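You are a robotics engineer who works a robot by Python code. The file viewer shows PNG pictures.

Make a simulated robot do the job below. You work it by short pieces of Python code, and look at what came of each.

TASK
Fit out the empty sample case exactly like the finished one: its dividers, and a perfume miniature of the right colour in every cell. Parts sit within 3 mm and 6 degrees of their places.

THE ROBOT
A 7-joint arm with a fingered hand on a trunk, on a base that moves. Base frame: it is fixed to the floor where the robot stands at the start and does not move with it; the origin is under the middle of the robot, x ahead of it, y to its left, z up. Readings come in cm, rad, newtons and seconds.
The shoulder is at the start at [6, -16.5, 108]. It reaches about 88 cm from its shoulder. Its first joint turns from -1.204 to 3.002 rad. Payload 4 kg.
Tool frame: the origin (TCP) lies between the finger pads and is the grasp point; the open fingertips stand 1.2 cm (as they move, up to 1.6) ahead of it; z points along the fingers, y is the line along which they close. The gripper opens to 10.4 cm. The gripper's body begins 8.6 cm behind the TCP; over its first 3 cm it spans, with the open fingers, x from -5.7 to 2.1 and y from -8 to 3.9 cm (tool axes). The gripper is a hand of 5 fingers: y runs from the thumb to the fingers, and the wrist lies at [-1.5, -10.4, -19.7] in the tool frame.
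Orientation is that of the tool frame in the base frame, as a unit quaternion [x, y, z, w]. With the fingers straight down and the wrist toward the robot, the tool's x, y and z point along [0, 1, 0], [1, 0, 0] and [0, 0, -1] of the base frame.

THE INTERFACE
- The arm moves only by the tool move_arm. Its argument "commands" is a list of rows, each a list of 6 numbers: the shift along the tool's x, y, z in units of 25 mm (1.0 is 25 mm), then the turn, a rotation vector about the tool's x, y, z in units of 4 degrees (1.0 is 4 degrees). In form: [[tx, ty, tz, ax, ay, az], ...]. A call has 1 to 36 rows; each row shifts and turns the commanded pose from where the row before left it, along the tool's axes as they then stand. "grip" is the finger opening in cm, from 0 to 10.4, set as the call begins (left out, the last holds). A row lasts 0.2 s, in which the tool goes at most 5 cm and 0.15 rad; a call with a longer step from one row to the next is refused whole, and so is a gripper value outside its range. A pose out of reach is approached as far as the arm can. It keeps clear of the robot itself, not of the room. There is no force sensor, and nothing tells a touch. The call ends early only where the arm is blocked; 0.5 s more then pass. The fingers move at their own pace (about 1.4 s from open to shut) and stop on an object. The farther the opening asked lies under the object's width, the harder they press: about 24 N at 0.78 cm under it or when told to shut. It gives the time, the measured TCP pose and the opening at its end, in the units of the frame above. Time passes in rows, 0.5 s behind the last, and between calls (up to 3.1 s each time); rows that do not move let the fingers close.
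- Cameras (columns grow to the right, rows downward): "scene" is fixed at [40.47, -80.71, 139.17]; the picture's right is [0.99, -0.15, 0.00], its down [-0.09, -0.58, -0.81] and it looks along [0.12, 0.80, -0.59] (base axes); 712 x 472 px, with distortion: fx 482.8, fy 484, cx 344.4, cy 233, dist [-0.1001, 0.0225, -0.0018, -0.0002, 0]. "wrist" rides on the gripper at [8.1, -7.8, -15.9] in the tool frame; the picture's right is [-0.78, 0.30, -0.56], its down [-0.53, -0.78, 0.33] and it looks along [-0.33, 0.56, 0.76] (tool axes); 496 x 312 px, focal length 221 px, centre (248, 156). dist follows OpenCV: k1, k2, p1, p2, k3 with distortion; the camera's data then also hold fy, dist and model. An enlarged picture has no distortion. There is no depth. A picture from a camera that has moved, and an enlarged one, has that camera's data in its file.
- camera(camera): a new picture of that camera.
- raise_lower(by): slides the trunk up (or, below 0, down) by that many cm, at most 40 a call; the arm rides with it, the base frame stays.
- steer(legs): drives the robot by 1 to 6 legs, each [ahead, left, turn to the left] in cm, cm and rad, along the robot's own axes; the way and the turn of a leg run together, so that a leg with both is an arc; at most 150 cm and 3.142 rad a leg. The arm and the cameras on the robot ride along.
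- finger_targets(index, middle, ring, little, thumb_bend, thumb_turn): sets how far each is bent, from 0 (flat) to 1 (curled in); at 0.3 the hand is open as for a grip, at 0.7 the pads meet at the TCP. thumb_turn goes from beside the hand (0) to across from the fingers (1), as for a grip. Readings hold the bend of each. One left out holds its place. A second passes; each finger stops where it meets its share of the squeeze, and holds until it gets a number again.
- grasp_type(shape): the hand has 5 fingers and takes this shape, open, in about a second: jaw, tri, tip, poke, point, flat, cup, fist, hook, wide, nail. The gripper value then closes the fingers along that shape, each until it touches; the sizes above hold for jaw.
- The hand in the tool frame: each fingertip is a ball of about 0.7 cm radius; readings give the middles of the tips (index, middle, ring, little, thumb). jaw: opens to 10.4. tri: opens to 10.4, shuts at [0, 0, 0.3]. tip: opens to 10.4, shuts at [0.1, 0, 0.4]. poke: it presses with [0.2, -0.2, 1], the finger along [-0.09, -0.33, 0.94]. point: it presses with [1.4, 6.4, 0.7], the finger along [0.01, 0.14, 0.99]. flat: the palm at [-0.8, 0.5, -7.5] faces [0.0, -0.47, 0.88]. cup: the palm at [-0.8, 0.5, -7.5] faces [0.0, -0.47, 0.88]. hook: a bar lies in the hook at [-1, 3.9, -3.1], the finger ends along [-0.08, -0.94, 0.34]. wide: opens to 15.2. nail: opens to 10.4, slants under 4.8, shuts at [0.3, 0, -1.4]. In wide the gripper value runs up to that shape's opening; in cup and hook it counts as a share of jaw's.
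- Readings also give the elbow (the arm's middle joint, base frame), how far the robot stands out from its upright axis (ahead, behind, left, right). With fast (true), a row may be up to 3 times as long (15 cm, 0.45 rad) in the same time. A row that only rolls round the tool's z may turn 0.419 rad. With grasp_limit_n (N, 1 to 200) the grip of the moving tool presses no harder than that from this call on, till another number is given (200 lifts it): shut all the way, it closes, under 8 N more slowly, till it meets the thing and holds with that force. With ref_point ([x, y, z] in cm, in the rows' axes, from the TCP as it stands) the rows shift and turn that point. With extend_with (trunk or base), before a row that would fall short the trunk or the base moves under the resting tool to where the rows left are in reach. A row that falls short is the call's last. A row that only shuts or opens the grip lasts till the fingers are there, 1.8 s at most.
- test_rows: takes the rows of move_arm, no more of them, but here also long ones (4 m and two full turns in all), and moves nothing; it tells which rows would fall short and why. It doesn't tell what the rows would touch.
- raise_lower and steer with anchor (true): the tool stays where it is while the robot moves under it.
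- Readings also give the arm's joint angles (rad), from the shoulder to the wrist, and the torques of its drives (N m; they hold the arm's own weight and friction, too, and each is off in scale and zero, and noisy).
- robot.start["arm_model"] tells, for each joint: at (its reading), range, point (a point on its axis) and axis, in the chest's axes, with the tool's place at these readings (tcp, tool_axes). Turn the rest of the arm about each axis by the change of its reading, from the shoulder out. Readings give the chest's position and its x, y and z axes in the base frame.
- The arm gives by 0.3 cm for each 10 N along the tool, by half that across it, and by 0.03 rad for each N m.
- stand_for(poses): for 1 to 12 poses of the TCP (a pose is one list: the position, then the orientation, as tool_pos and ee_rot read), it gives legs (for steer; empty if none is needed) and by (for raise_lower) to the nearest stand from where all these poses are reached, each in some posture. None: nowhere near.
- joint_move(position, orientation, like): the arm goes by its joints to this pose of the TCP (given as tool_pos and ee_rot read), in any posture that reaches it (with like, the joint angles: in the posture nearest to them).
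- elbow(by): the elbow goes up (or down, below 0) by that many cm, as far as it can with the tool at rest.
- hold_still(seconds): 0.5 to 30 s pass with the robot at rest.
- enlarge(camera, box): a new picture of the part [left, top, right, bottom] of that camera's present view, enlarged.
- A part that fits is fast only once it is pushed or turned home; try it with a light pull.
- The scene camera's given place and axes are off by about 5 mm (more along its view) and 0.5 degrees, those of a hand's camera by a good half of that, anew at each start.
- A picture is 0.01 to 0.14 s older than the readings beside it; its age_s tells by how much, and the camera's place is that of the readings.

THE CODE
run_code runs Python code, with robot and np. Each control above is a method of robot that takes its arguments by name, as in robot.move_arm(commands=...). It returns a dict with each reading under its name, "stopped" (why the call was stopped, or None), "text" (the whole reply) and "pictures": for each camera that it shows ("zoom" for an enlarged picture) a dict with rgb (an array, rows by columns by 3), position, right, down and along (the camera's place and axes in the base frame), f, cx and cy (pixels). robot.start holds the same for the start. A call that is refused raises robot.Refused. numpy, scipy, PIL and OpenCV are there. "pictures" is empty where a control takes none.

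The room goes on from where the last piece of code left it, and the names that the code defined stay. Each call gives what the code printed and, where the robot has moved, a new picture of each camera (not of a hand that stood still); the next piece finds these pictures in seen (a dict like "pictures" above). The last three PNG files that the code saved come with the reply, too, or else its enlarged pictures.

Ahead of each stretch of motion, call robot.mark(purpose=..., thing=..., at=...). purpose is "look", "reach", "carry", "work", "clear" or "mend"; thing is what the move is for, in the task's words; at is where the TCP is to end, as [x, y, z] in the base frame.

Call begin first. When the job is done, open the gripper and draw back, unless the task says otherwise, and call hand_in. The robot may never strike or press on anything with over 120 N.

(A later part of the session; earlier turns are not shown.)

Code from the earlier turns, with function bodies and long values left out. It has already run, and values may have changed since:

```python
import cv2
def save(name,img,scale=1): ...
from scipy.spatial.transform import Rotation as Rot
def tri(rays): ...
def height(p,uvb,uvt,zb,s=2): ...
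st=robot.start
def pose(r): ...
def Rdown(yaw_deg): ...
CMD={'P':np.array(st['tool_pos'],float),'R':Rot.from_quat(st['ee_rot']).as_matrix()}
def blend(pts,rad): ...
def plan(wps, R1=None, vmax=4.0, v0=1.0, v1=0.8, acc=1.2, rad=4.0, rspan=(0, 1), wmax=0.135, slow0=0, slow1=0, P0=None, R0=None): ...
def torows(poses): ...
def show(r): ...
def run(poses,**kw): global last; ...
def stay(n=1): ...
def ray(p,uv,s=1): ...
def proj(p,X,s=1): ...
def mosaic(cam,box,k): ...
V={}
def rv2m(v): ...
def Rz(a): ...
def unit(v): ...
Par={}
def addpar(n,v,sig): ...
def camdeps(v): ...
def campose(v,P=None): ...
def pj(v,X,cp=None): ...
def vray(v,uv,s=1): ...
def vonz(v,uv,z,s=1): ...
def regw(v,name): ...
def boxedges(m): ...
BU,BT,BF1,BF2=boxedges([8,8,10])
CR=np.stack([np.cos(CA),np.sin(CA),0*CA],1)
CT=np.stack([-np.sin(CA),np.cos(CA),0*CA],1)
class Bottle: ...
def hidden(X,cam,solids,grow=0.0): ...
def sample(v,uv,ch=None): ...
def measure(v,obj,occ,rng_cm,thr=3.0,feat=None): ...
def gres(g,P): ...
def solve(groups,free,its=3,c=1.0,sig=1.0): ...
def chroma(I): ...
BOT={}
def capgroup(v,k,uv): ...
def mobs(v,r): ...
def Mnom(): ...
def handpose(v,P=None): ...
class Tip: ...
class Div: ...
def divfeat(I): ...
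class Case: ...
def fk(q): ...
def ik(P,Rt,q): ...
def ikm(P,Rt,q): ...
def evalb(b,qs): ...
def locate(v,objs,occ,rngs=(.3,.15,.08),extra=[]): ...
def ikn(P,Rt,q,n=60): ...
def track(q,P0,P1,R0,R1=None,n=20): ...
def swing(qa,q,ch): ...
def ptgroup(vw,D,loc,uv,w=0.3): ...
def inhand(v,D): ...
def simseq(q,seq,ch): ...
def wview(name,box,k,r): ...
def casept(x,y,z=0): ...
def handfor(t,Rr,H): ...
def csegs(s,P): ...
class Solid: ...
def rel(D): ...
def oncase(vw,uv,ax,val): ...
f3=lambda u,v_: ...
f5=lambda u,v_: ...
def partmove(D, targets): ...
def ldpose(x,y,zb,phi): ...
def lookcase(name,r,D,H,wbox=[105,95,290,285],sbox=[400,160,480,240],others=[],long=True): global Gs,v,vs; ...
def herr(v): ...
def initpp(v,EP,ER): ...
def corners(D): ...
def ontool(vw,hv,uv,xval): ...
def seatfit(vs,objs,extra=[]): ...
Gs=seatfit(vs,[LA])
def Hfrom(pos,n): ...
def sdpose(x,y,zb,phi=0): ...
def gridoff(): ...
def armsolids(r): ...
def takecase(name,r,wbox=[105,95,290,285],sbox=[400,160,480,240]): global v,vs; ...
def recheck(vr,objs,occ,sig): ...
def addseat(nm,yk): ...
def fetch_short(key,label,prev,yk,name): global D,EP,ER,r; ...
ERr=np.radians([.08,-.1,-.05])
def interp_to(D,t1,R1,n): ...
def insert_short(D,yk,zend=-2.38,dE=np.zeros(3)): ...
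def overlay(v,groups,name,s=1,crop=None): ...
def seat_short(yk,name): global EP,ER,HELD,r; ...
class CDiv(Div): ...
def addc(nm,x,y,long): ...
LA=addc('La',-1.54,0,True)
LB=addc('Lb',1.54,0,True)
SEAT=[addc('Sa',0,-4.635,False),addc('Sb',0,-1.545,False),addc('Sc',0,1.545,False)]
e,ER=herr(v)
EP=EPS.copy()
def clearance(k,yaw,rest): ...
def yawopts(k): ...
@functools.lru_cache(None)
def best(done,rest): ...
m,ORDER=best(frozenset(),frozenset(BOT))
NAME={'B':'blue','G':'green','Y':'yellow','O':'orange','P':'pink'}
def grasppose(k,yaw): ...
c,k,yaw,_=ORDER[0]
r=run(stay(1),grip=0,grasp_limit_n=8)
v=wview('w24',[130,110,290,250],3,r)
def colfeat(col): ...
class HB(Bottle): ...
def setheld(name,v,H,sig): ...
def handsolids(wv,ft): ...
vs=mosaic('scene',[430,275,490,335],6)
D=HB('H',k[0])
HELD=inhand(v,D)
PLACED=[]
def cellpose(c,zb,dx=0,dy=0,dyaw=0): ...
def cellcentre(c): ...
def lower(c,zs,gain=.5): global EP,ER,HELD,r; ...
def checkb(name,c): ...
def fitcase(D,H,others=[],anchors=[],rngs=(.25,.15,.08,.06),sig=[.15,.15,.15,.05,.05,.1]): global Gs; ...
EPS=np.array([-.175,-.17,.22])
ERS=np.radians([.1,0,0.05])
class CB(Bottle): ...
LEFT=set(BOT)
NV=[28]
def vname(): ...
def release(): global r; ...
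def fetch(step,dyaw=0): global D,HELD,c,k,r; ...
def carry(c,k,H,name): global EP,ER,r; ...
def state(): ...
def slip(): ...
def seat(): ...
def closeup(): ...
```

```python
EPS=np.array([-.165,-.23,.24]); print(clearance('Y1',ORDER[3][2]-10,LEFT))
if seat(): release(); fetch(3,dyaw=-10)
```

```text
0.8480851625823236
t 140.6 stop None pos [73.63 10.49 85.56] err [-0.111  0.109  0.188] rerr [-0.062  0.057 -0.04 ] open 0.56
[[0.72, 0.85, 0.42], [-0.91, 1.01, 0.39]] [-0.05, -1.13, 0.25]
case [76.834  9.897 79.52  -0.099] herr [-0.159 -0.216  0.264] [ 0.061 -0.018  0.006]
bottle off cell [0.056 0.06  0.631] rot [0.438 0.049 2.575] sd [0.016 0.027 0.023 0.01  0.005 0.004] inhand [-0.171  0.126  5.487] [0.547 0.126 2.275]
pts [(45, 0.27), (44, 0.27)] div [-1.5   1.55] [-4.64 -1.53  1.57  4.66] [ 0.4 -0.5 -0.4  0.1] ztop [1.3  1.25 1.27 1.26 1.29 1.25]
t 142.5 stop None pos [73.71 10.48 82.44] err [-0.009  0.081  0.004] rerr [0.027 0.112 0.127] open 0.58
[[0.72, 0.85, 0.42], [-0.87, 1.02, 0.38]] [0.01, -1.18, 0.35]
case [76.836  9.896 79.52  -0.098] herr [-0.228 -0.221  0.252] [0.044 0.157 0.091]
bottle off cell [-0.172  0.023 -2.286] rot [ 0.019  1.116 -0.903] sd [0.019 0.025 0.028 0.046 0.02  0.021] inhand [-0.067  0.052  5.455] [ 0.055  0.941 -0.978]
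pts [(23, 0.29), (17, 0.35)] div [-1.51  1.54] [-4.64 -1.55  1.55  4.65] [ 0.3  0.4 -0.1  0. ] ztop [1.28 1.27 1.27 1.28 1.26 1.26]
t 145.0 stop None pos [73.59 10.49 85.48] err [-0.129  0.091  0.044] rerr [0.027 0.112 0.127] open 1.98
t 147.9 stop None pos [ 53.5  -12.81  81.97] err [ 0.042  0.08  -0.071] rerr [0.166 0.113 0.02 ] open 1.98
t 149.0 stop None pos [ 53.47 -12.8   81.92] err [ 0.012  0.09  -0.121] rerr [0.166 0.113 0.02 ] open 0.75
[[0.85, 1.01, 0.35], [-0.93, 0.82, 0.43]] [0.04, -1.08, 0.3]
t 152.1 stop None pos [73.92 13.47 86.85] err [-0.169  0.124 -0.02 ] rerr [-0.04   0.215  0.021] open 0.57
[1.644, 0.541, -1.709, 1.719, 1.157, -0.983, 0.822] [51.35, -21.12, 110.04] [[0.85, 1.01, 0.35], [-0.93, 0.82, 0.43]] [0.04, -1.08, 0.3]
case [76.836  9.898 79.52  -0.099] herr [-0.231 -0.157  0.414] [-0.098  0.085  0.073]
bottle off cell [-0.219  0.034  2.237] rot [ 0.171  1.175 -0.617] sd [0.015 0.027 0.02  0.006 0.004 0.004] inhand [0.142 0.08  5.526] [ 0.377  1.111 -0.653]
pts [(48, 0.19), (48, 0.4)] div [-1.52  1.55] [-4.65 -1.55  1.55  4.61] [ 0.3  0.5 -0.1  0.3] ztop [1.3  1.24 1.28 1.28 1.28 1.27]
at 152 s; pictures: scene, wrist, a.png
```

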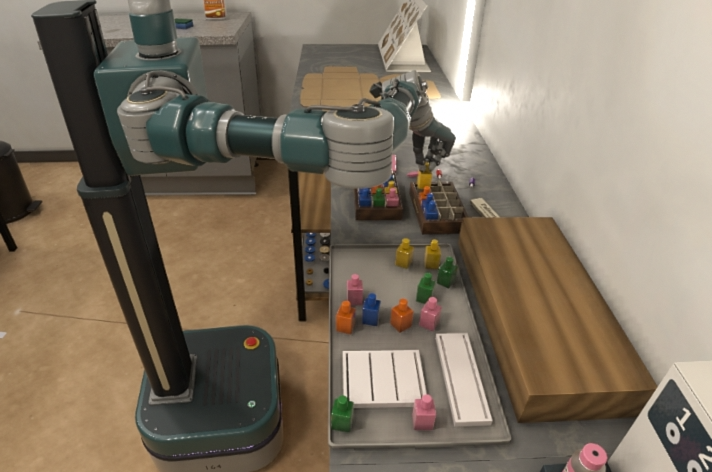

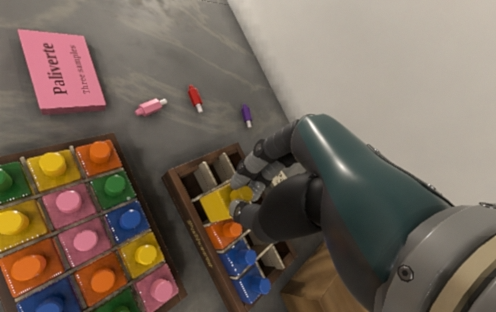

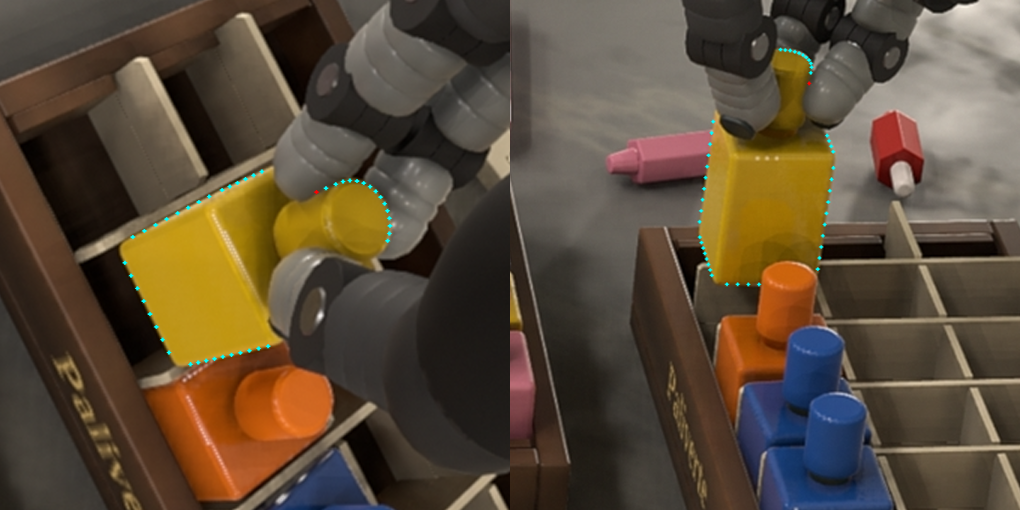

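```python
def boxes(c): return dict(wbox=[120,100,285,300] if c[1]>1 else [120,80,285,260],sbox=[395,160-3*c[1],475,238-3*c[1]])
def checkb(name,c):
    takecase(name,r,**boxes(c))
    fitcase(D,HELD,anchors=[LA,LB]+SEAT,others=[LA,LB]+SEAT+PLACED,rngs=(.3,.15,.08,.06),sig=[.15,.15,.15,.1,.03,.03])
def carry(c,k,H,name):
    global r,EP,ER
    EP,ER=EPS.copy(),ERS.copy(); H=(np.array([.03,.08,5.48]),H[1])
    pt,Rt=handfor(*cellpose(c,2.15),H); pc=pt-EP; Rc=rv2m(-ER)@Rt
    robot.mark(purpose='carry',thing=NAME[k[0]]+' miniature',at=(pt-[0,0,4.45]).tolist())
    P0=CMD['P']; zc=91.2
    ps=plan([np.r_[P0[:2],zc],np.r_[pc[:2],zc],pc],Rc,vmax=4.2,v0=.9,v1=.6,slow1=.3,rad=[2.8,2.6],rspan=(.17,.9))
    r=run(ps); print(r['joint angles'],r['elbow'],r['fingertips'][:2],r['fingertips'][4])
    takecase(name,r,**boxes(c))
    fitcase(D,H,anchors=[LA,LB]+SEAT,others=[LA,LB]+SEAT+PLACED,rngs=(.45,.3,.15,.08,.06),sig=[.15,.15,.15,.1,.1,.1])
if seat(): release(); fetch(4)
```

```text
t 153.5 stop None pos [74.11 13.51 85.32] err [-0.078  0.166 -0.088] rerr [ 0.045 -0.108  0.074] open 0.56
[[0.85, 1.01, 0.35], [-0.93, 0.82, 0.43]] [0.04, -1.08, 0.3]
case [76.826  9.88  79.52  -0.099] herr [-0.186 -0.174  0.188] [ 0.01   0.001 -0.096]
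bottle off cell [-0.003  0.057  0.56 ] rot [ 0.363  0.389 -0.09 ] sd [0.016 0.025 0.021 0.007 0.004 0.004] inhand [0.186 0.042 5.515] [0.245 0.461 0.085]
pts [(39, 0.26), (42, 0.4)] div [-1.52  1.55] [-4.64 -1.54  1.56  4.64] [ 0.3  0.5 -0.2  0.3] ztop [1.3  1.24 1.27 1.27 1.27 1.26]
t 155.2 stop None pos [74.02 13.47 82.56] err [-0.143  0.115  0.068] rerr [-0.139 -0.081 -0.021] open 0.56
[[0.85, 1.01, 0.35], [-0.93, 0.82, 0.43]] [0.04, -1.08, 0.3]
case [76.824  9.877 79.52  -0.098] herr [-0.261 -0.133  0.263] [ 0.02   0.011 -0.14 ]
bottle off cell [-0.112  0.11  -2.261] rot [0.448 0.299 0.566] sd [0.022 0.023 0.026 0.052 0.01  0.02 ] inhand [0.244 0.032 5.493] [0.439 0.288 0.628]
pts [(21, 0.21), (15, 0.26)] div [-1.51  1.54] [-4.64 -1.54  1.58  4.63] [0.4 0.5 0.3 0. ] ztop [1.27 1.26 1.27 1.27 1.26 1.28]
t 157.2 stop None pos [74.11 13.61 85.43] err [-0.053  0.255 -0.062] rerr [-0.139 -0.081 -0.021] open 1.95
t 159.9 stop None pos [ 65.47 -18.41  81.96] err [ 0.036  0.073 -0.081] rerr [0.113 0.312 0.239] open 1.95
t 161.4 stop None pos [ 65.46 -18.42  81.98] err [ 0.026  0.063 -0.061] rerr [0.113 0.312 0.239] open 0.68
[[0.93, 0.88, 0.45], [-0.92, 0.95, 0.39]] [0.0, -1.11, 0.2]
t 164.8 stop None pos [74.34 16.52 86.86] err [-0.137  0.034 -0.05 ] rerr [ 0.302  0.158 -0.145] open 0.61
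[1.642, 0.476, -1.707, 1.635, 1.272, -0.902, 0.609] [52.17, -19.37, 110.01] [[0.88, 0.82, 0.35], [-0.92, 0.95, 0.39]] [0.0, -1.11, 0.2]
case [76.825  9.883 79.52  -0.098] herr [-0.256 -0.157  0.247] [ 0.347  0.148 -0.201]
bottle off cell [-0.176 -0.081  2.241] rot [-1.319  2.117 -4.615] sd [0.018 0.029 0.026 0.009 0.006 0.004] inhand [-0.041 -0.077  5.396] [-1.547  1.933 -4.38 ]
pts [(36, 0.28), (47, 0.38)] div [-1.52  1.54] [-4.62 -1.53  1.56  4.68] [ 0.4  0.5 -0.1 -0.5] ztop [1.3  1.26 1.25 1.26 1.27 1.25]
at 165 s; pictures: scene, wrist, a.png
```

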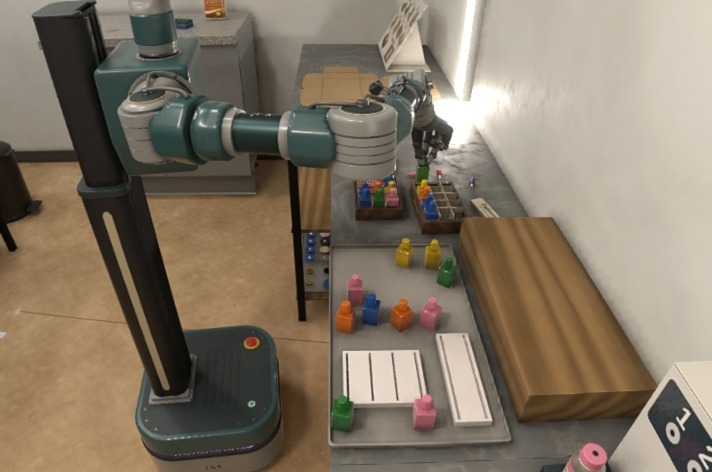

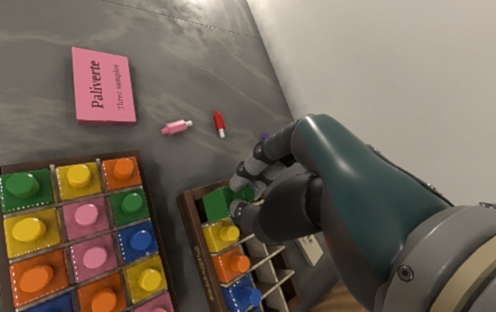

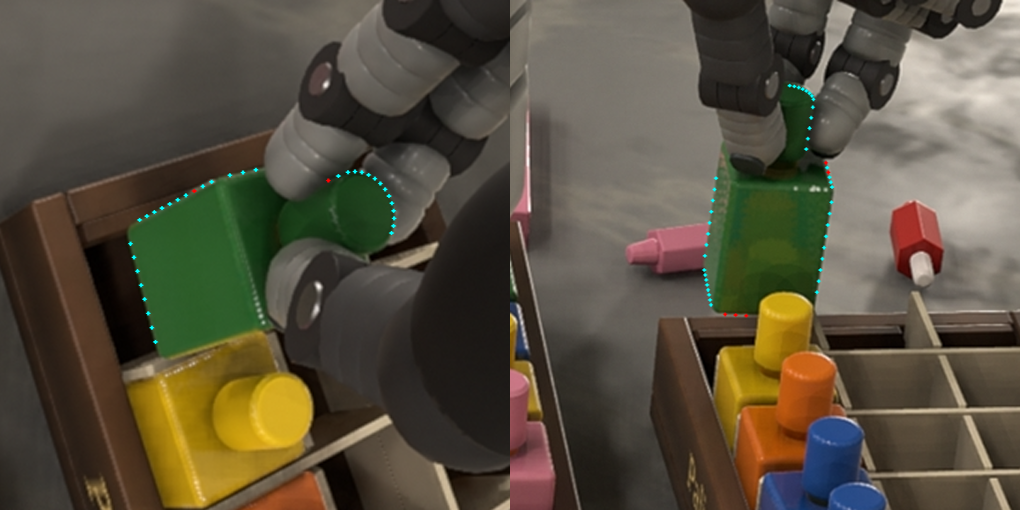

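```python
ps0=dict(st['pictures']['scene']); 
def sray(uv):
    K=np.array([[ps0['f'],0,ps0['cx']],[0,ps0['fy'],ps0['cy']],[0,0,1]]); x=cv2.undistortPoints(np.array([[uv]],float),K,np.array(ps0['dist']))[0,0]
    return vray(dict(ps0,cam='scene'),(x[0]*ps0['f']+ps0['cx'],x[1]*ps0['f']+ps0['cy']))
w00=dict(st['pictures']['wrist'],cam='wrist',pp='pw0')
print('cabinet top corner',tri([sray((677,363)),vray(w00,(353,74))]))
w11=dict(V['w11'],f=220.8,cx=248,cy=156)
print('pink tank cap',tri([sray((593,454)),vray(w11,(405,148))]))
if seat(): 
    EPS=0.5*EPS+0.5*herr(v)[0]; print(EPS)
```

```text
cabinet top corner (array([ 82.14 , -54.222,  99.445]), [1.010013363431907, 1.010013363431905])
pink tank cap (array([ 73.987, -57.218,  86.735]), [0.08465816918597895, 0.08465816918599488])
t 166.3 stop None pos [74.43 16.56 85.21] err [ 0.01   0.053 -0.125] rerr [ 0.057  0.216 -0.089] open 0.61
[[0.88, 0.82, 0.35], [-0.92, 0.95, 0.39]] [-0.11, -1.23, 0.32]
case [76.824  9.883 79.52  -0.098] herr [-0.172 -0.202  0.13 ] [ 0.258  0.106 -0.15 ]
bottle off cell [0.036 0.075 0.541] rot [1.048 0.25  2.852] sd [0.017 0.026 0.023 0.01  0.005 0.004] inhand [ 0.016 -0.051  5.407] [1.126 0.33  2.824]
pts [(44, 0.2), (44, 0.21)] div [-1.5   1.54] [-4.64 -1.52  1.56  4.64] [ 0.3  0.5 -0.2  0.3] ztop [1.31 1.27 1.26 1.26 1.27 1.28]
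t 168.4 stop None pos [74.45 16.65 82.28] err [ 0.059  0.124 -0.114] rerr [ 0.071  0.112 -0.135] open 0.57
[[0.88, 0.82, 0.35], [-0.92, 0.95, 0.39]] [-0.11, -1.13, 0.37]
case [76.823  9.881 79.52  -0.098] herr [-0.157 -0.255  0.244] [ 0.158  0.02  -0.11 ]
bottle off cell [ 0.06  -0.055 -2.257] rot [-0.116 -0.372 -0.963] sd [0.02  0.022 0.029 0.022 0.009 0.011] inhand [ 0.028 -0.039  5.378] [-0.018 -0.291 -0.989]
pts [(28, 0.23), (20, 0.39)] div [-1.51  1.54] [-4.64 -1.51  1.56  4.64] [ 0.4  0.4 -0.6  0.5] ztop [1.29 1.26 1.26 1.25 1.28 1.27]
[-0.161 -0.243  0.242]
at 168 s; pictures: scene, wrist, a.png
```

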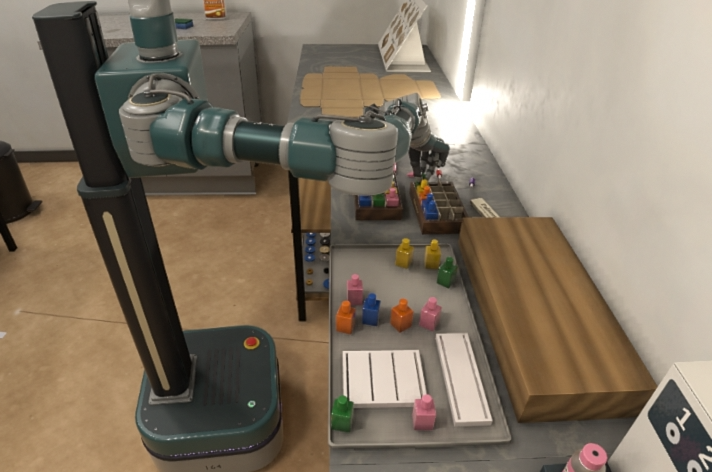

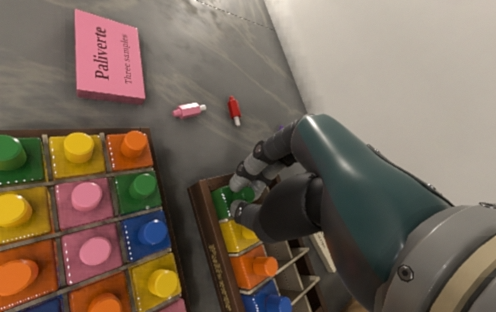

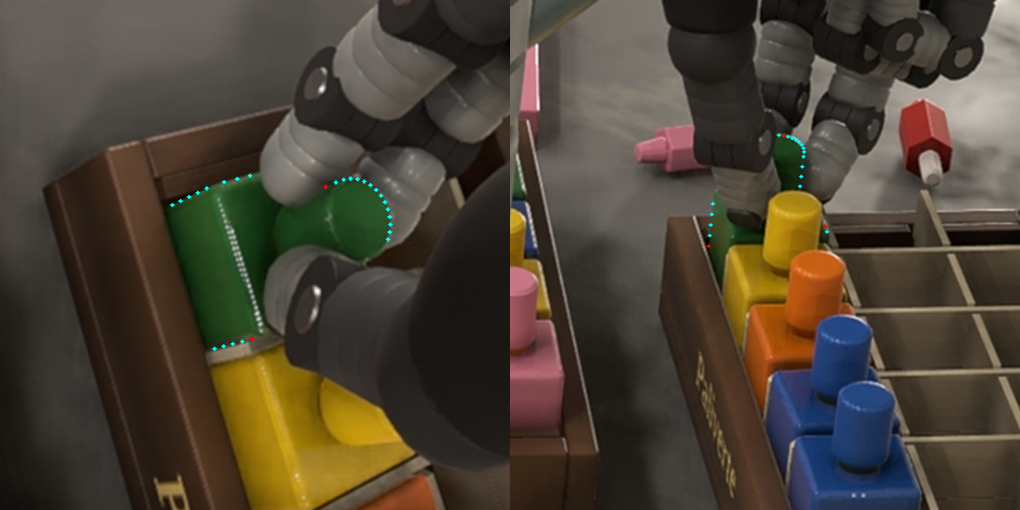

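```python
def bcontour(s,P,cam):
    t,Rr=s.pose(P); a,h,rc,H,r_=P['bdim']; c_=(cam-t)@Rr
    X=BU*np.array([a-r_,a-r_,h/2-r_])+[0,0,h/2]; n=unit(np.cross(BT,X-c_)); n*=np.sign(((BF1+BF2)*n).sum(1)+1e-12)[:,None]
    ok=((n*BF1).sum(1)>-0.004)&((n*BF2).sum(1)>-0.004); X=X+r_*n
    re=0.12; X2=CR*(rc-re)+[0,0,H-re]; n2=unit(np.cross(CT,X2-c_)); n2*=np.sign((n2*(CR+[0,0,1])).sum(1)+1e-12)[:,None]
    ok2=((n2*CR).sum(1)>0)&(n2[:,2]>0); X2=X2+re*n2
    zz=np.tile(np.linspace(h+0.5,H-0.25,5),2); X3=np.stack([0*zz,0*zz,zz],1); T3=np.tile([0,0,1.],(10,1)); sg=np.repeat([1,-1],5)[:,None]
    n3=unit(np.cross(T3,X3-c_))*sg; dd=np.hypot(c_[0],c_[1]); kk=min(rc/dd,0.99); n3=n3*np.sqrt(1-kk*kk)+kk*np.array([c_[0],c_[1],0])/dd; X3=X3+rc*n3
    X=np.r_[X,X2,X3];T=np.r_[BT,CT,T3];n=np.r_[n,n2,n3]
    return X@Rr.T+t,T@Rr.T,n@Rr.T,np.r_[ok,ok2,np.ones(10,bool)]
Bottle.contour=bcontour
EPS=np.array([-.18,-.21,.24])
release(); fetch(5)
```

```text
t 170.5 stop None pos [74.38 16.68 85.32] err [-0.011  0.154 -0.074] rerr [ 0.071  0.112 -0.135] open 1.95
t 175.1 stop None pos [ 46.46 -41.93  81.94] err [-0.064  0.089 -0.101] rerr [-0.113  0.024 -0.254] open 1.95
t 176.2 stop None pos [ 46.66 -41.99  82.03] err [ 0.136  0.029 -0.011] rerr [-0.147  0.182 -0.254] open 0.55
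[[0.86, 0.82, 0.45], [-0.86, 0.9, 0.43]] [0.05, -1.14, 0.33]
t 181.1 stop None pos [76.32  3.94 86.88] err [-0.036  0.074 -0.03 ] rerr [-0.102 -0.158  0.098] open 0.46
[1.635, 0.75, -1.684, 1.646, 1.447, -0.871, 0.265] [47.2, -26.8, 109.17] [[0.86, 0.82, 0.45], [-0.91, 0.87, 0.49]] [-0.04, -1.1, 0.37]
case [76.833  9.896 79.52  -0.098] herr [-0.141 -0.204  0.16 ] [0.168 0.167 0.164]
bottle off cell [-0.246 -0.214  2.094] rot [-2.059  4.046 -4.132] sd [0.016 0.023 0.017 0.008 0.004 0.004] inhand [ 0.061 -0.252  5.457] [-2.101  3.873 -4.224]
pts [(45, 0.24), (51, 0.28)] div [-1.51  1.56] [-4.62 -1.52  1.58  4.62] [ 0.3  0.5 -0.3  1.1] ztop [1.3  1.27 1.26 1.26 1.26 1.29]
at 181 s; pictures: scene, wrist, a.png
```

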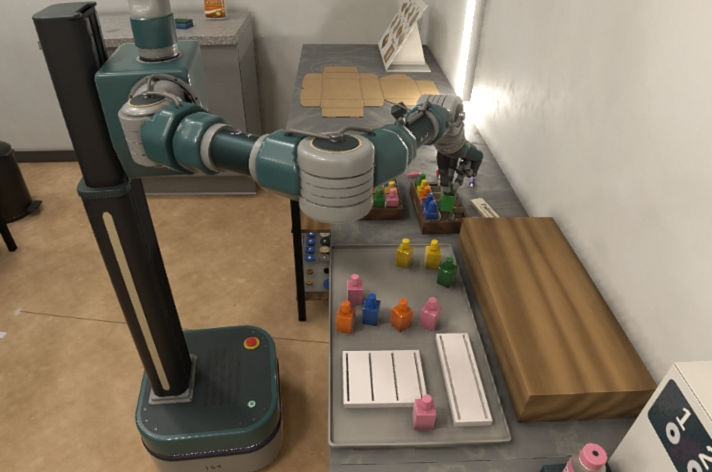

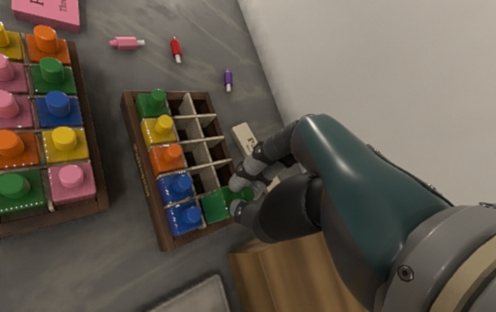

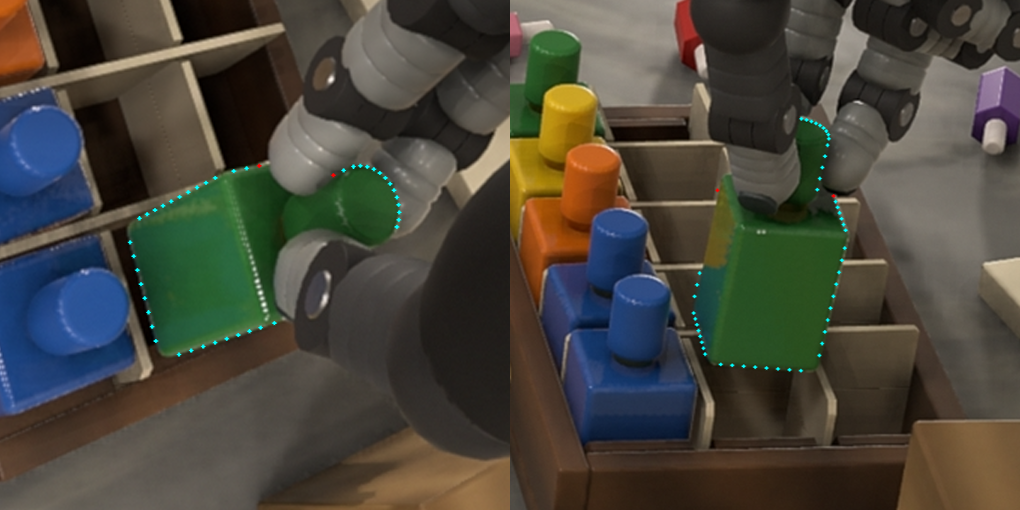

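```python
if seat(): release(); fetch(6)
```

```text
t 182.6 stop None pos [76.26  3.99 85.33] err [ 0.013  0.053 -0.101] rerr [ 0.328  0.181 -0.165] open 0.46
[[0.86, 0.82, 0.45], [-0.91, 0.87, 0.49]] [-0.04, -1.1, 0.37]
case [76.829  9.9   79.519 -0.097] herr [-0.172 -0.251  0.292] [ 0.489  0.221 -0.03 ]
bottle off cell [-0.009  0.007  0.716] rot [0.264 0.377 0.042] sd [0.017 0.023 0.018 0.009 0.004 0.005] inhand [ 0.06  -0.266  5.483] [-0.076  0.296  0.257]
pts [(36, 0.29), (43, 0.38)] div [-1.51  1.56] [-4.63 -1.52  1.57  4.63] [ 0.3  0.6 -0.1  1. ] ztop [1.31 1.26 1.26 1.26 1.27 1.29]
t 184.3 stop None pos [76.27  3.95 82.63] err [ 0.024 -0.002  0.2  ] rerr [-0.02   0.185 -0.152] open 0.5
[[0.86, 0.82, 0.45], [-0.84, 0.9, 0.33]] [-0.08, -1.22, 0.25]
case [76.825  9.904 79.519 -0.096] herr [-0.16  -0.163  0.313] [0.315 0.212 0.118]
bottle off cell [ 0.     0.037 -2.253] rot [ 0.318 -0.541 -0.117] sd [0.02  0.02  0.025 0.016 0.007 0.009] inhand [ 0.058 -0.301  5.47 ] [ 0.49  -0.516 -0.165]
pts [(22, 0.12), (24, 0.24)] div [-1.51  1.57] [-4.62 -1.53  1.56  4.62] [1.1 0.6 0.1 1.1] ztop [1.31 1.3  1.27 1.28 1.3  1.31]
t 186.3 stop None pos [76.05  4.03 85.58] err [-0.196  0.078  0.15 ] rerr [-0.072  0.08  -0.005] open 2.04
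t 189.1 stop None pos [ 59.49 -24.48  82.03] err [-0.069 -0.045 -0.011] rerr [0.099 0.013 0.334] open 2.04
t 190.2 stop None pos [ 59.49 -24.5   82.03] err [-0.069 -0.065 -0.011] rerr [0.099 0.013 0.334] open 0.55
[[0.88, 1.0, 0.33], [-0.89, 0.98, 0.41]] [0.05, -1.1, 0.35]
t 193.7 stop None pos [76.9   7.2  87.09] err [0.232 0.236 0.181] rerr [-0.156 -0.006  0.119] open 0.56
[1.484, 0.672, -1.48, 1.614, 1.319, -0.988, 0.295] [48.75, -25.28, 105.86] [[0.92, 0.94, 0.36], [-0.89, 0.98, 0.41]] [0.05, -1.1, 0.35]
case [76.832  9.9   79.52  -0.098] herr [-0.039 -0.184  0.305] [ 0.249 -0.011  0.133]
bottle off cell [0.135 0.051 2.189] rot [ 0.317  1.257 -5.596] sd [0.016 0.026 0.02  0.008 0.005 0.003] inhand [0.027 0.073 5.506] [ 0.17   1.246 -5.808]
pts [(45, 0.14), (49, 0.23)] div [-1.52  1.6 ] [-4.61 -1.53  1.59  4.59] [ 0.8  0.5 -0.2  1.4] ztop [1.31 1.27 1.27 1.26 1.25 1.31]
at 194 s; pictures: scene, wrist, a.png
```

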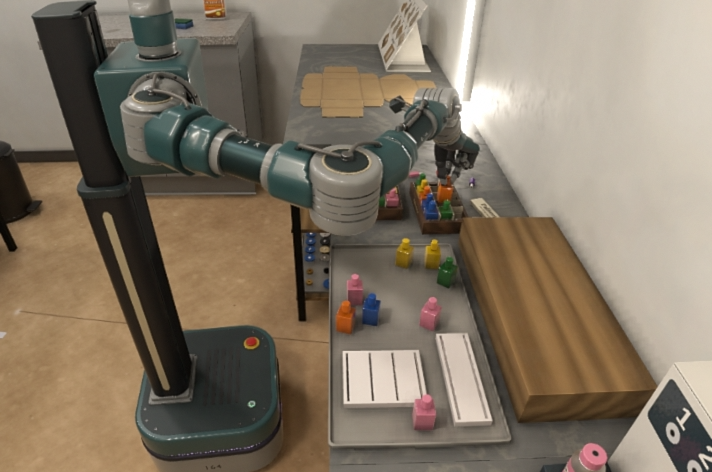

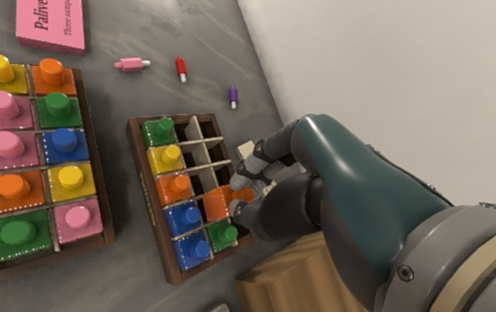

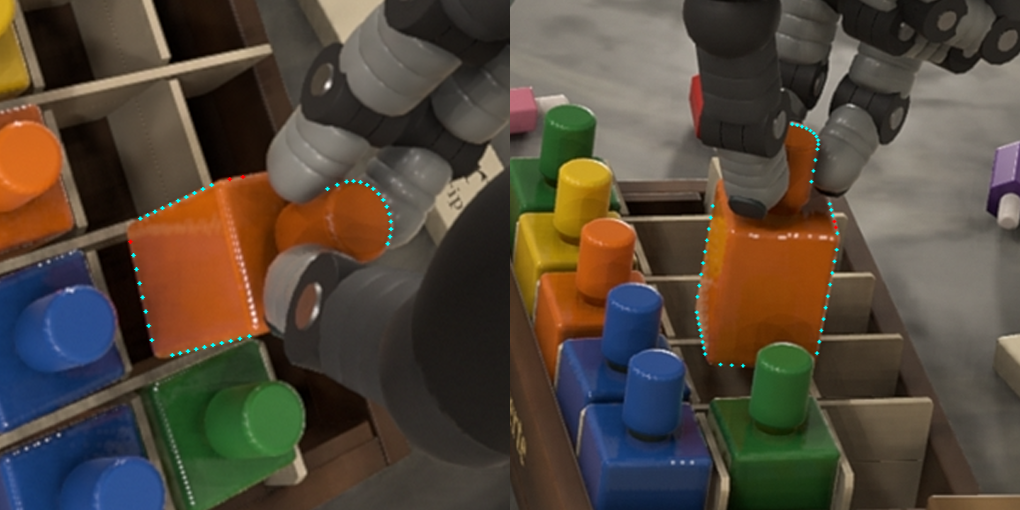

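```python
_carry=carry
def carry(c,k,H,name):
    Rn=H[1]@rv2m(np.radians([-.6,1.0,-3.0])); _carry(c,k,(H[0],Rn),name)
if seat(): release(); fetch(7)
```

```text
t 195.1 stop None pos [76.6   7.06 85.39] err [ 0.099  0.075 -0.024] rerr [ 0.207 -0.003  0.123] open 0.55
[[0.92, 0.94, 0.36], [-0.89, 0.98, 0.41]] [0.05, -1.1, 0.35]
case [76.83   9.902 79.52  -0.097] herr [-0.081 -0.197  0.278] [0.449 0.153 0.202]
bottle off cell [0.003 0.021 0.675] rot [-0.043  0.395 -0.977] sd [0.018 0.026 0.026 0.011 0.005 0.006] inhand [0.036 0.051 5.499] [-0.23   0.236 -0.984]
pts [(32, 0.21), (33, 0.22)] div [-1.52  1.59] [-4.61 -1.54  1.58  4.6 ] [ 1.1  0.4 -0.3  1.3] ztop [1.33 1.28 1.27 1.28 1.26 1.31]
t 196.8 stop None pos [76.5   7.14 82.38] err [-0.029  0.164 -0.066] rerr [ 0.318  0.102 -0.083] open 0.55
[[0.92, 0.94, 0.36], [-0.89, 0.98, 0.41]] [0.05, -1.1, 0.35]
case [76.832  9.904 79.52  -0.097] herr [-0.112 -0.132  0.319] [0.651 0.325 0.15 ]
bottle off cell [ 0.048  0.07  -2.237] rot [-0.037 -0.356 -0.656] sd [0.02  0.025 0.03  0.02  0.007 0.022] inhand [-0.01   0.051  5.484] [-0.224 -0.541 -0.608]
pts [(19, 0.09), (11, 0.13)] div [-1.52  1.59] [-4.64 -1.52  1.56  4.6 ] [0.8 0.7 0.  1.4] ztop [1.32 1.27 1.29 1.28 1.27 1.31]
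t 198.9 stop None pos [76.62  7.12 85.63] err [0.091 0.144 0.184] rerr [ 0.318  0.102 -0.083] open 1.88
t 201.6 stop None pos [ 64.42 -24.73  82.17] err [-0.036  0.001  0.129] rerr [0.145 0.308 0.042] open 1.88
t 202.9 stop None pos [ 64.4  -24.72  82.19] err [-0.056  0.011  0.149] rerr [ 0.229  0.23  -0.042] open 0.4
[[0.88, 1.05, 0.45], [-0.89, 0.96, 0.41]] [0.01, -1.0, 0.27]
t 206.3 stop None pos [76.76 10.18 86.93] err [-0.114  0.193  0.023] rerr [-0.061 -0.122 -0.188] open 0.48
[1.471, 0.614, -1.466, 1.6, 1.3, -0.981, 0.293] [49.91, -23.46, 105.12] [[0.96, 0.94, 0.35], [-0.89, 0.96, 0.41]] [0.01, -1.0, 0.27]
case [76.822  9.883 79.52  -0.098] herr [-0.237 -0.227  0.285] [ 0.225  0.082 -0.134]
bottle off cell [-0.034  0.04   2.041] rot [-0.195  0.09   3.572] sd [0.018 0.027 0.021 0.01  0.005 0.004] inhand [0.034 0.113 5.635] [-0.314 -0.001  3.728]
pts [(48, 0.43), (49, 0.25)] div [-1.51  1.58] [-4.6  -1.53  1.57  4.58] [1.  0.3 0.1 1.6] ztop [1.3  1.3  1.27 1.3  1.27 1.27]
at 206 s; pictures: scene, wrist, a.png
```

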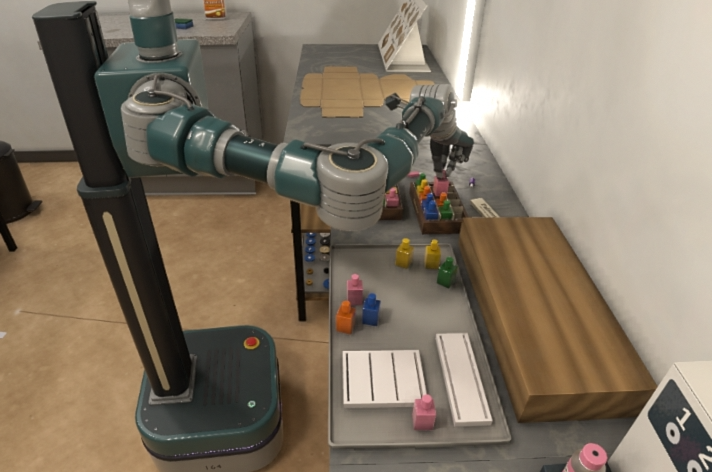

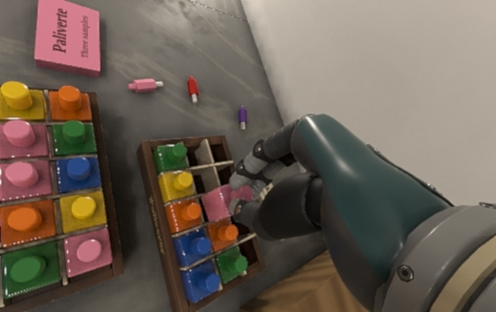

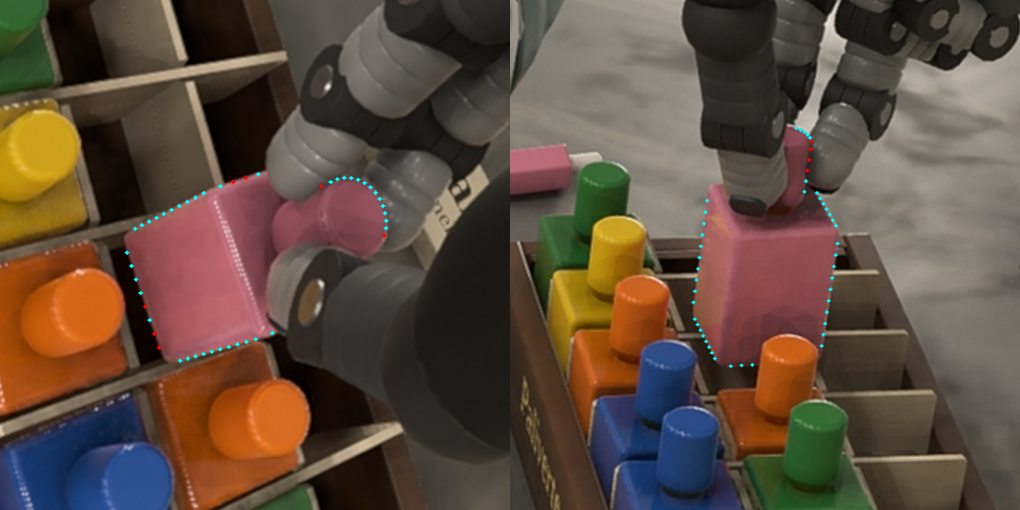

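```python
EPS=np.array([-.165,-.19,.28])
if seat(): release(); fetch(8)
```

```text
t 207.6 stop None pos [76.97  9.89 85.57] err [ 0.088 -0.024  0.05 ] rerr [ 0.146 -0.039 -0.151] open 0.48
[[0.96, 0.94, 0.35], [-0.89, 0.96, 0.41]] [0.01, -1.0, 0.27]
case [76.823  9.885 79.519 -0.098] herr [-0.211 -0.205  0.438] [ 0.237  0.194 -0.09 ]
bottle off cell [0.055 0.015 0.838] rot [ 0.29  -0.495  0.317] sd [0.019 0.026 0.026 0.012 0.005 0.006] inhand [0.015 0.157 5.604] [ 0.295 -0.62   0.25 ]
pts [(38, 0.47), (36, 0.39)] div [-1.51  1.58] [-4.6  -1.52  1.57  4.59] [ 0.8  0.3 -0.2  1.5] ztop [1.3  1.3  1.27 1.28 1.27 1.31]
t 209.2 stop None pos [76.85 10.03 82.55] err [-0.021  0.097  0.079] rerr [ 0.07   0.101 -0.091] open 0.46
[[0.96, 0.94, 0.35], [-0.89, 0.96, 0.41]] [0.01, -1.0, 0.27]
case [76.821  9.885 79.519 -0.097] herr [-0.215 -0.242  0.486] [ 0.053  0.384 -0.084]
bottle off cell [-0.019 -0.024 -2.134] rot [ 0.044 -0.061 -0.996] sd [0.022 0.024 0.03  0.037 0.017 0.02 ] inhand [0.035 0.178 5.574] [ 0.247 -0.232 -0.971]
pts [(21, 0.42), (12, 0.58)] div [-1.53  1.57] [-4.6  -1.55  1.58  4.59] [ 0.7 -0.1  0.   1.7] ztop [1.3  1.31 1.28 1.28 1.25 1.32]
t 211.4 stop None pos [76.75 10.05 85.6 ] err [-0.121  0.117  0.129] rerr [-0.032  0.152 -0.194] open 1.8
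t 215.2 stop None pos [ 57.9  -43.72  82.04] err [-0.15  -0.094 -0.001] rerr [ 0.08  -0.1   -0.235] open 1.8
t 216.5 stop None pos [ 57.89 -43.72  82.02] err [-0.16  -0.094 -0.021] rerr [ 0.08  -0.1   -0.235] open 0.33
[[1.04, 0.95, 0.56], [-0.74, 1.04, 0.36]] [0.01, -1.1, 0.35]
t 221.0 stop None pos [77.13 13.04 86.86] err [-0.019  0.016 -0.007] rerr [ 0.286  0.1   -0.015] open 0.32
[1.382, 0.525, -1.342, 1.557, 1.213, -1.061, 0.3] [51.06, -20.77, 102.83] [[0.94, 0.9, 0.46], [-0.88, 0.96, 0.39]] [0.05, -1.04, 0.32]
case [76.823  9.878 79.519 -0.098] herr [-0.185 -0.125  0.168] [ 0.188  0.079 -0.139]
bottle off cell [0.072 0.127 2.05 ] rot [ 0.744 -0.64   0.512] sd [0.016 0.027 0.023 0.009 0.005 0.004] inhand [-0.017  0.191  5.47 ] [ 0.665 -0.725  0.685]
pts [(46, 0.37), (48, 0.23)] div [-1.53  1.57] [-4.56 -1.5   1.58  4.58] [ 1.1 -0.1 -0.4  1.4] ztop [1.3  1.3  1.24 1.25 1.26 1.29]
at 221 s; pictures: scene, wrist, a.png
```

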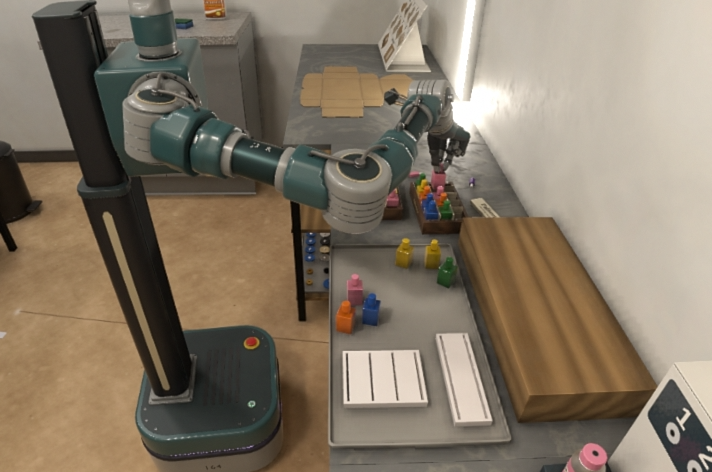

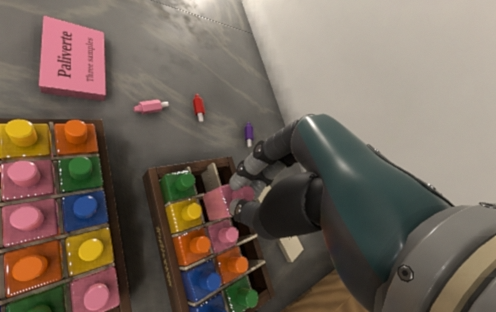

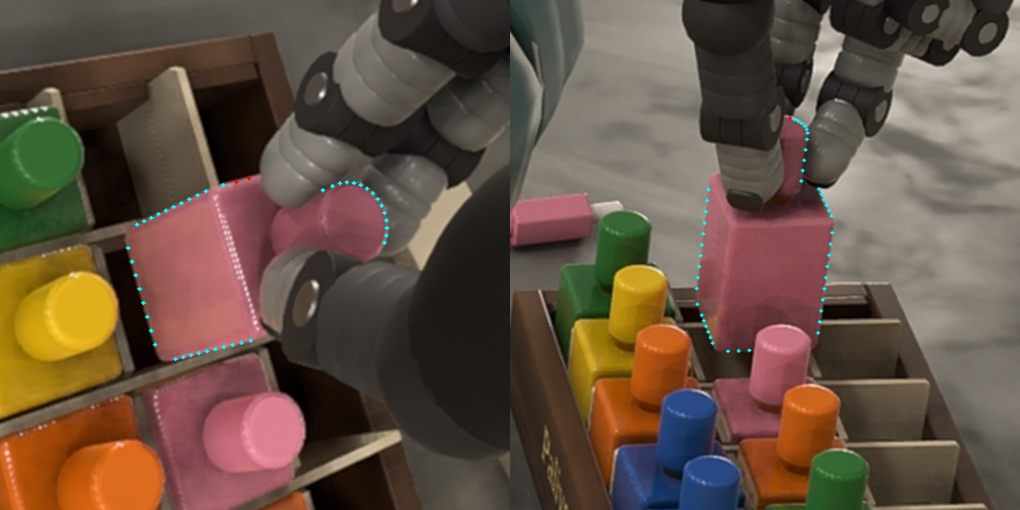

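```python
def lower(c,zs,gain=.5):
    global r,HELD,EP,ER
    HELD=inhand(v,D); e,ER=herr(v); dE=(EPS-e)*[gain,gain,.6]
    if zs[-1]<0: dE[2]=max(dE[2],0)+0.03
    dx,dy=cellcentre(c)
    ps=[(p-dE,R_) for p,R_ in partmove(D,[cellpose(c,z,dx,dy) for z in zs])]
    r=run(ps); print(r['fingertips'][:2],r['fingertips'][4]); EP=e+dE
if seat(): release(); fetch(9)
```

```text
t 222.4 stop None pos [77.14 13.06 85.47] err [0.012 0.068 0.07 ] rerr [0.059 0.17  0.083] open 0.29
[[0.94, 0.9, 0.46], [-0.88, 0.96, 0.39]] [0.05, -1.04, 0.32]
case [76.824  9.881 79.519 -0.098] herr [-0.194 -0.219  0.255] [ 0.061  0.106 -0.177]
bottle off cell [-0.059 -0.023  0.687] rot [ 0.636  0.414 -0.74 ] sd [0.018 0.025 0.029 0.013 0.005 0.007] inhand [0.066 0.206 5.448] [ 0.764  0.396 -0.728]
pts [(37, 0.33), (34, 0.45)] div [-1.53  1.57] [-4.56 -1.51  1.56  4.58] [ 1.1 -0.4 -0.4  1.4] ztop [1.29 1.3  1.24 1.27 1.27 1.27]
t 224.1 stop None pos [77.12 13.16 82.53] err [-0.03   0.117  0.183] rerr [ 0.288  0.092 -0.145] open 0.3
[[0.9, 0.88, 0.43], [-0.88, 0.96, 0.39]] [-0.13, -1.15, 0.31]
case [76.826  9.882 79.519 -0.098] herr [-0.211 -0.165  0.36 ] [ 0.018  0.209 -0.386]
bottle off cell [-0.064  0.026 -2.262] rot [0.529 0.283 2.035] sd [0.021 0.023 0.03  0.037 0.017 0.021] inhand [0.091 0.194 5.448] [0.58  0.184 2.251]
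pts [(21, 0.18), (12, 0.17)] div [-1.52  1.56] [-4.61 -1.53  1.51  4.57] [ 0.9 -0.4  0.3  1.3] ztop [1.26 1.31 1.26 1.29 1.28 1.26]
t 226.1 stop None pos [77.07 13.02 85.5 ] err [-0.08  -0.023  0.153] rerr [ 0.183  0.138 -0.146] open 1.8
t 228.6 stop None pos [69.59 -8.89 82.03] err [-0.01   0.154 -0.011] rerr [ 0.026 -0.201  0.16 ] open 1.79
t 229.9 stop None pos [69.59 -8.87 82.02] err [-0.01   0.174 -0.021] rerr [ 0.026 -0.201  0.16 ] open 0.47
[[0.92, 0.88, 0.43], [-0.87, 1.12, 0.45]] [-0.04, -1.0, 0.39]
t 232.7 stop None pos [77.49 16.19 86.8 ] err [ 0.033  0.094 -0.067] rerr [ 0.193 -0.109  0.016] open 0.45
[1.403, 0.449, -1.372, 1.511, 1.192, -1.054, 0.342] [52.34, -18.54, 103.4] [[0.92, 0.88, 0.43], [-0.79, 1.05, 0.47]] [-0.04, -1.0, 0.39]
case [76.824  9.878 79.519 -0.098] herr [-0.218 -0.155  0.121] [ 0.051 -0.083 -0.175]
bottle off cell [-0.073  0.004  1.989] rot [-0.168  1.611 -1.536] sd [0.015 0.026 0.019 0.009 0.005 0.003] inhand [0.031 0.044 5.482] [-0.131  1.698 -1.321]
pts [(45, 0.15), (51, 0.17)] div [-1.52  1.57] [-4.61 -1.53  1.54  4.55] [1.1 1.  0.6 1.9] ztop [1.29 1.31 1.25 1.26 1.25 1.27]
at 233 s; pictures: scene, wrist, a.png
```

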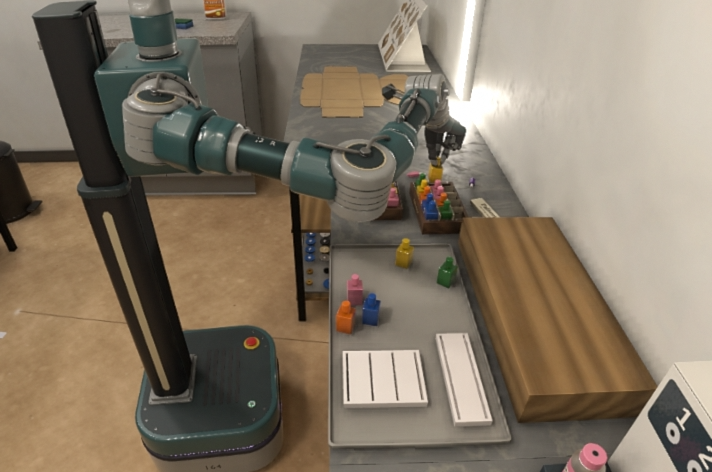

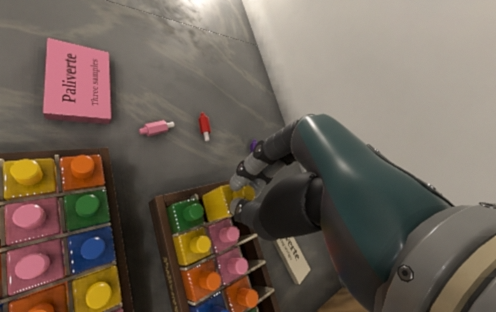

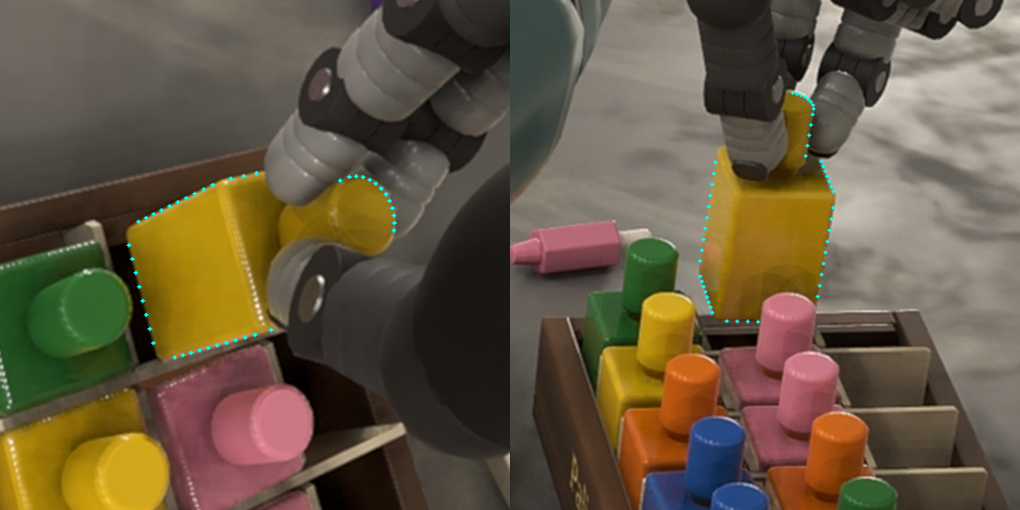

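```python
if seat(): release(); fetch(10)
```

```text
t 234.0 stop None pos [77.47 16.06 85.54] err [ 0.115 -0.002  0.106] rerr [-0.031  0.209  0.173] open 0.3
[[0.88, 0.78, 0.42], [-0.92, 1.09, 0.36]] [-0.04, -1.0, 0.39]
case [76.824  9.881 79.52  -0.098] herr [-0.167 -0.243  0.155] [-0.106 -0.223 -0.351]
bottle off cell [ 0.087 -0.009  0.585] rot [ 1.621 -0.669 -0.711] sd [0.016 0.025 0.023 0.01  0.005 0.005] inhand [0.08  0.148 5.494] [ 1.77  -0.508 -0.536]
pts [(35, 0.2), (39, 0.1)] div [-1.52  1.57] [-4.61 -1.58  1.55  4.5 ] [1.1 1.7 0.5 1.5] ztop [1.29 1.29 1.24 1.28 1.25 1.29]
t 235.9 stop None pos [77.3  16.18 82.61] err [-0.048  0.039  0.188] rerr [ 0.136 -0.033 -0.162] open 0.27
[[0.88, 0.78, 0.42], [-0.92, 1.09, 0.36]] [-0.04, -1.0, 0.39]
case [76.826  9.879 79.52  -0.098] herr [-0.186 -0.193  0.253] [-0.11  -0.186 -0.416]
bottle off cell [ 0.017 -0.095 -2.321] rot [-0.582 -0.378 -2.963] sd [0.021 0.022 0.031 0.02  0.007 0.025] inhand [0.011 0.128 5.481] [-0.575 -0.425 -2.873]
pts [(18, 0.21), (12, 0.31)] div [-1.52  1.58] [-4.63 -1.56  1.55  4.63] [0.6 0.9 0.6 0.2] ztop [1.26 1.26 1.27 1.28 1.25 1.25]
t 237.9 stop None pos [77.24 16.36 85.47] err [-0.108  0.219  0.048] rerr [ 0.074  0.117 -0.164] open 1.91
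t 240.9 stop None pos [ 52.29 -17.05  82.07] err [-0.17  -0.032  0.029] rerr [-0.127 -0.002  0.221] open 1.91
t 242.0 stop None pos [ 52.47 -17.16  82.06] err [ 0.01  -0.142  0.019] rerr [-0.127 -0.002  0.221] open 0.76
[[0.77, 1.16, 0.42], [-0.9, 1.09, 0.35]] [-0.04, -1.02, 0.28]
t 245.2 stop None pos [79.17  3.53 86.78] err [-0.155  0.039 -0.087] rerr [-0.131  0.286 -0.249] open 0.67
[1.374, 0.693, -1.311, 1.51, 1.365, -1.035, 0.061] [47.95, -25.51, 103.09] [[0.85, 1.12, 0.39], [-0.91, 0.9, 0.41]] [-0.04, -1.02, 0.28]
case [76.833  9.899 79.52  -0.098] herr [-0.261 -0.263  0.144] [ 0.261  0.194 -0.134]
bottle off cell [-0.223  0.022  2.031] rot [0.288 0.249 7.089] sd [0.016 0.022 0.018 0.01  0.005 0.004] inhand [0.187 0.087 5.464] [0.133 0.05  7.261]
pts [(49, 0.16), (52, 0.2)] div [-1.52  1.59] [-4.62 -1.54  1.52  4.61] [ 0.9  0.7  0.7 -0.1] ztop [1.31 1.29 1.29 1.3  1.25 1.25]
at 245 s; pictures: scene, wrist, a.png
```

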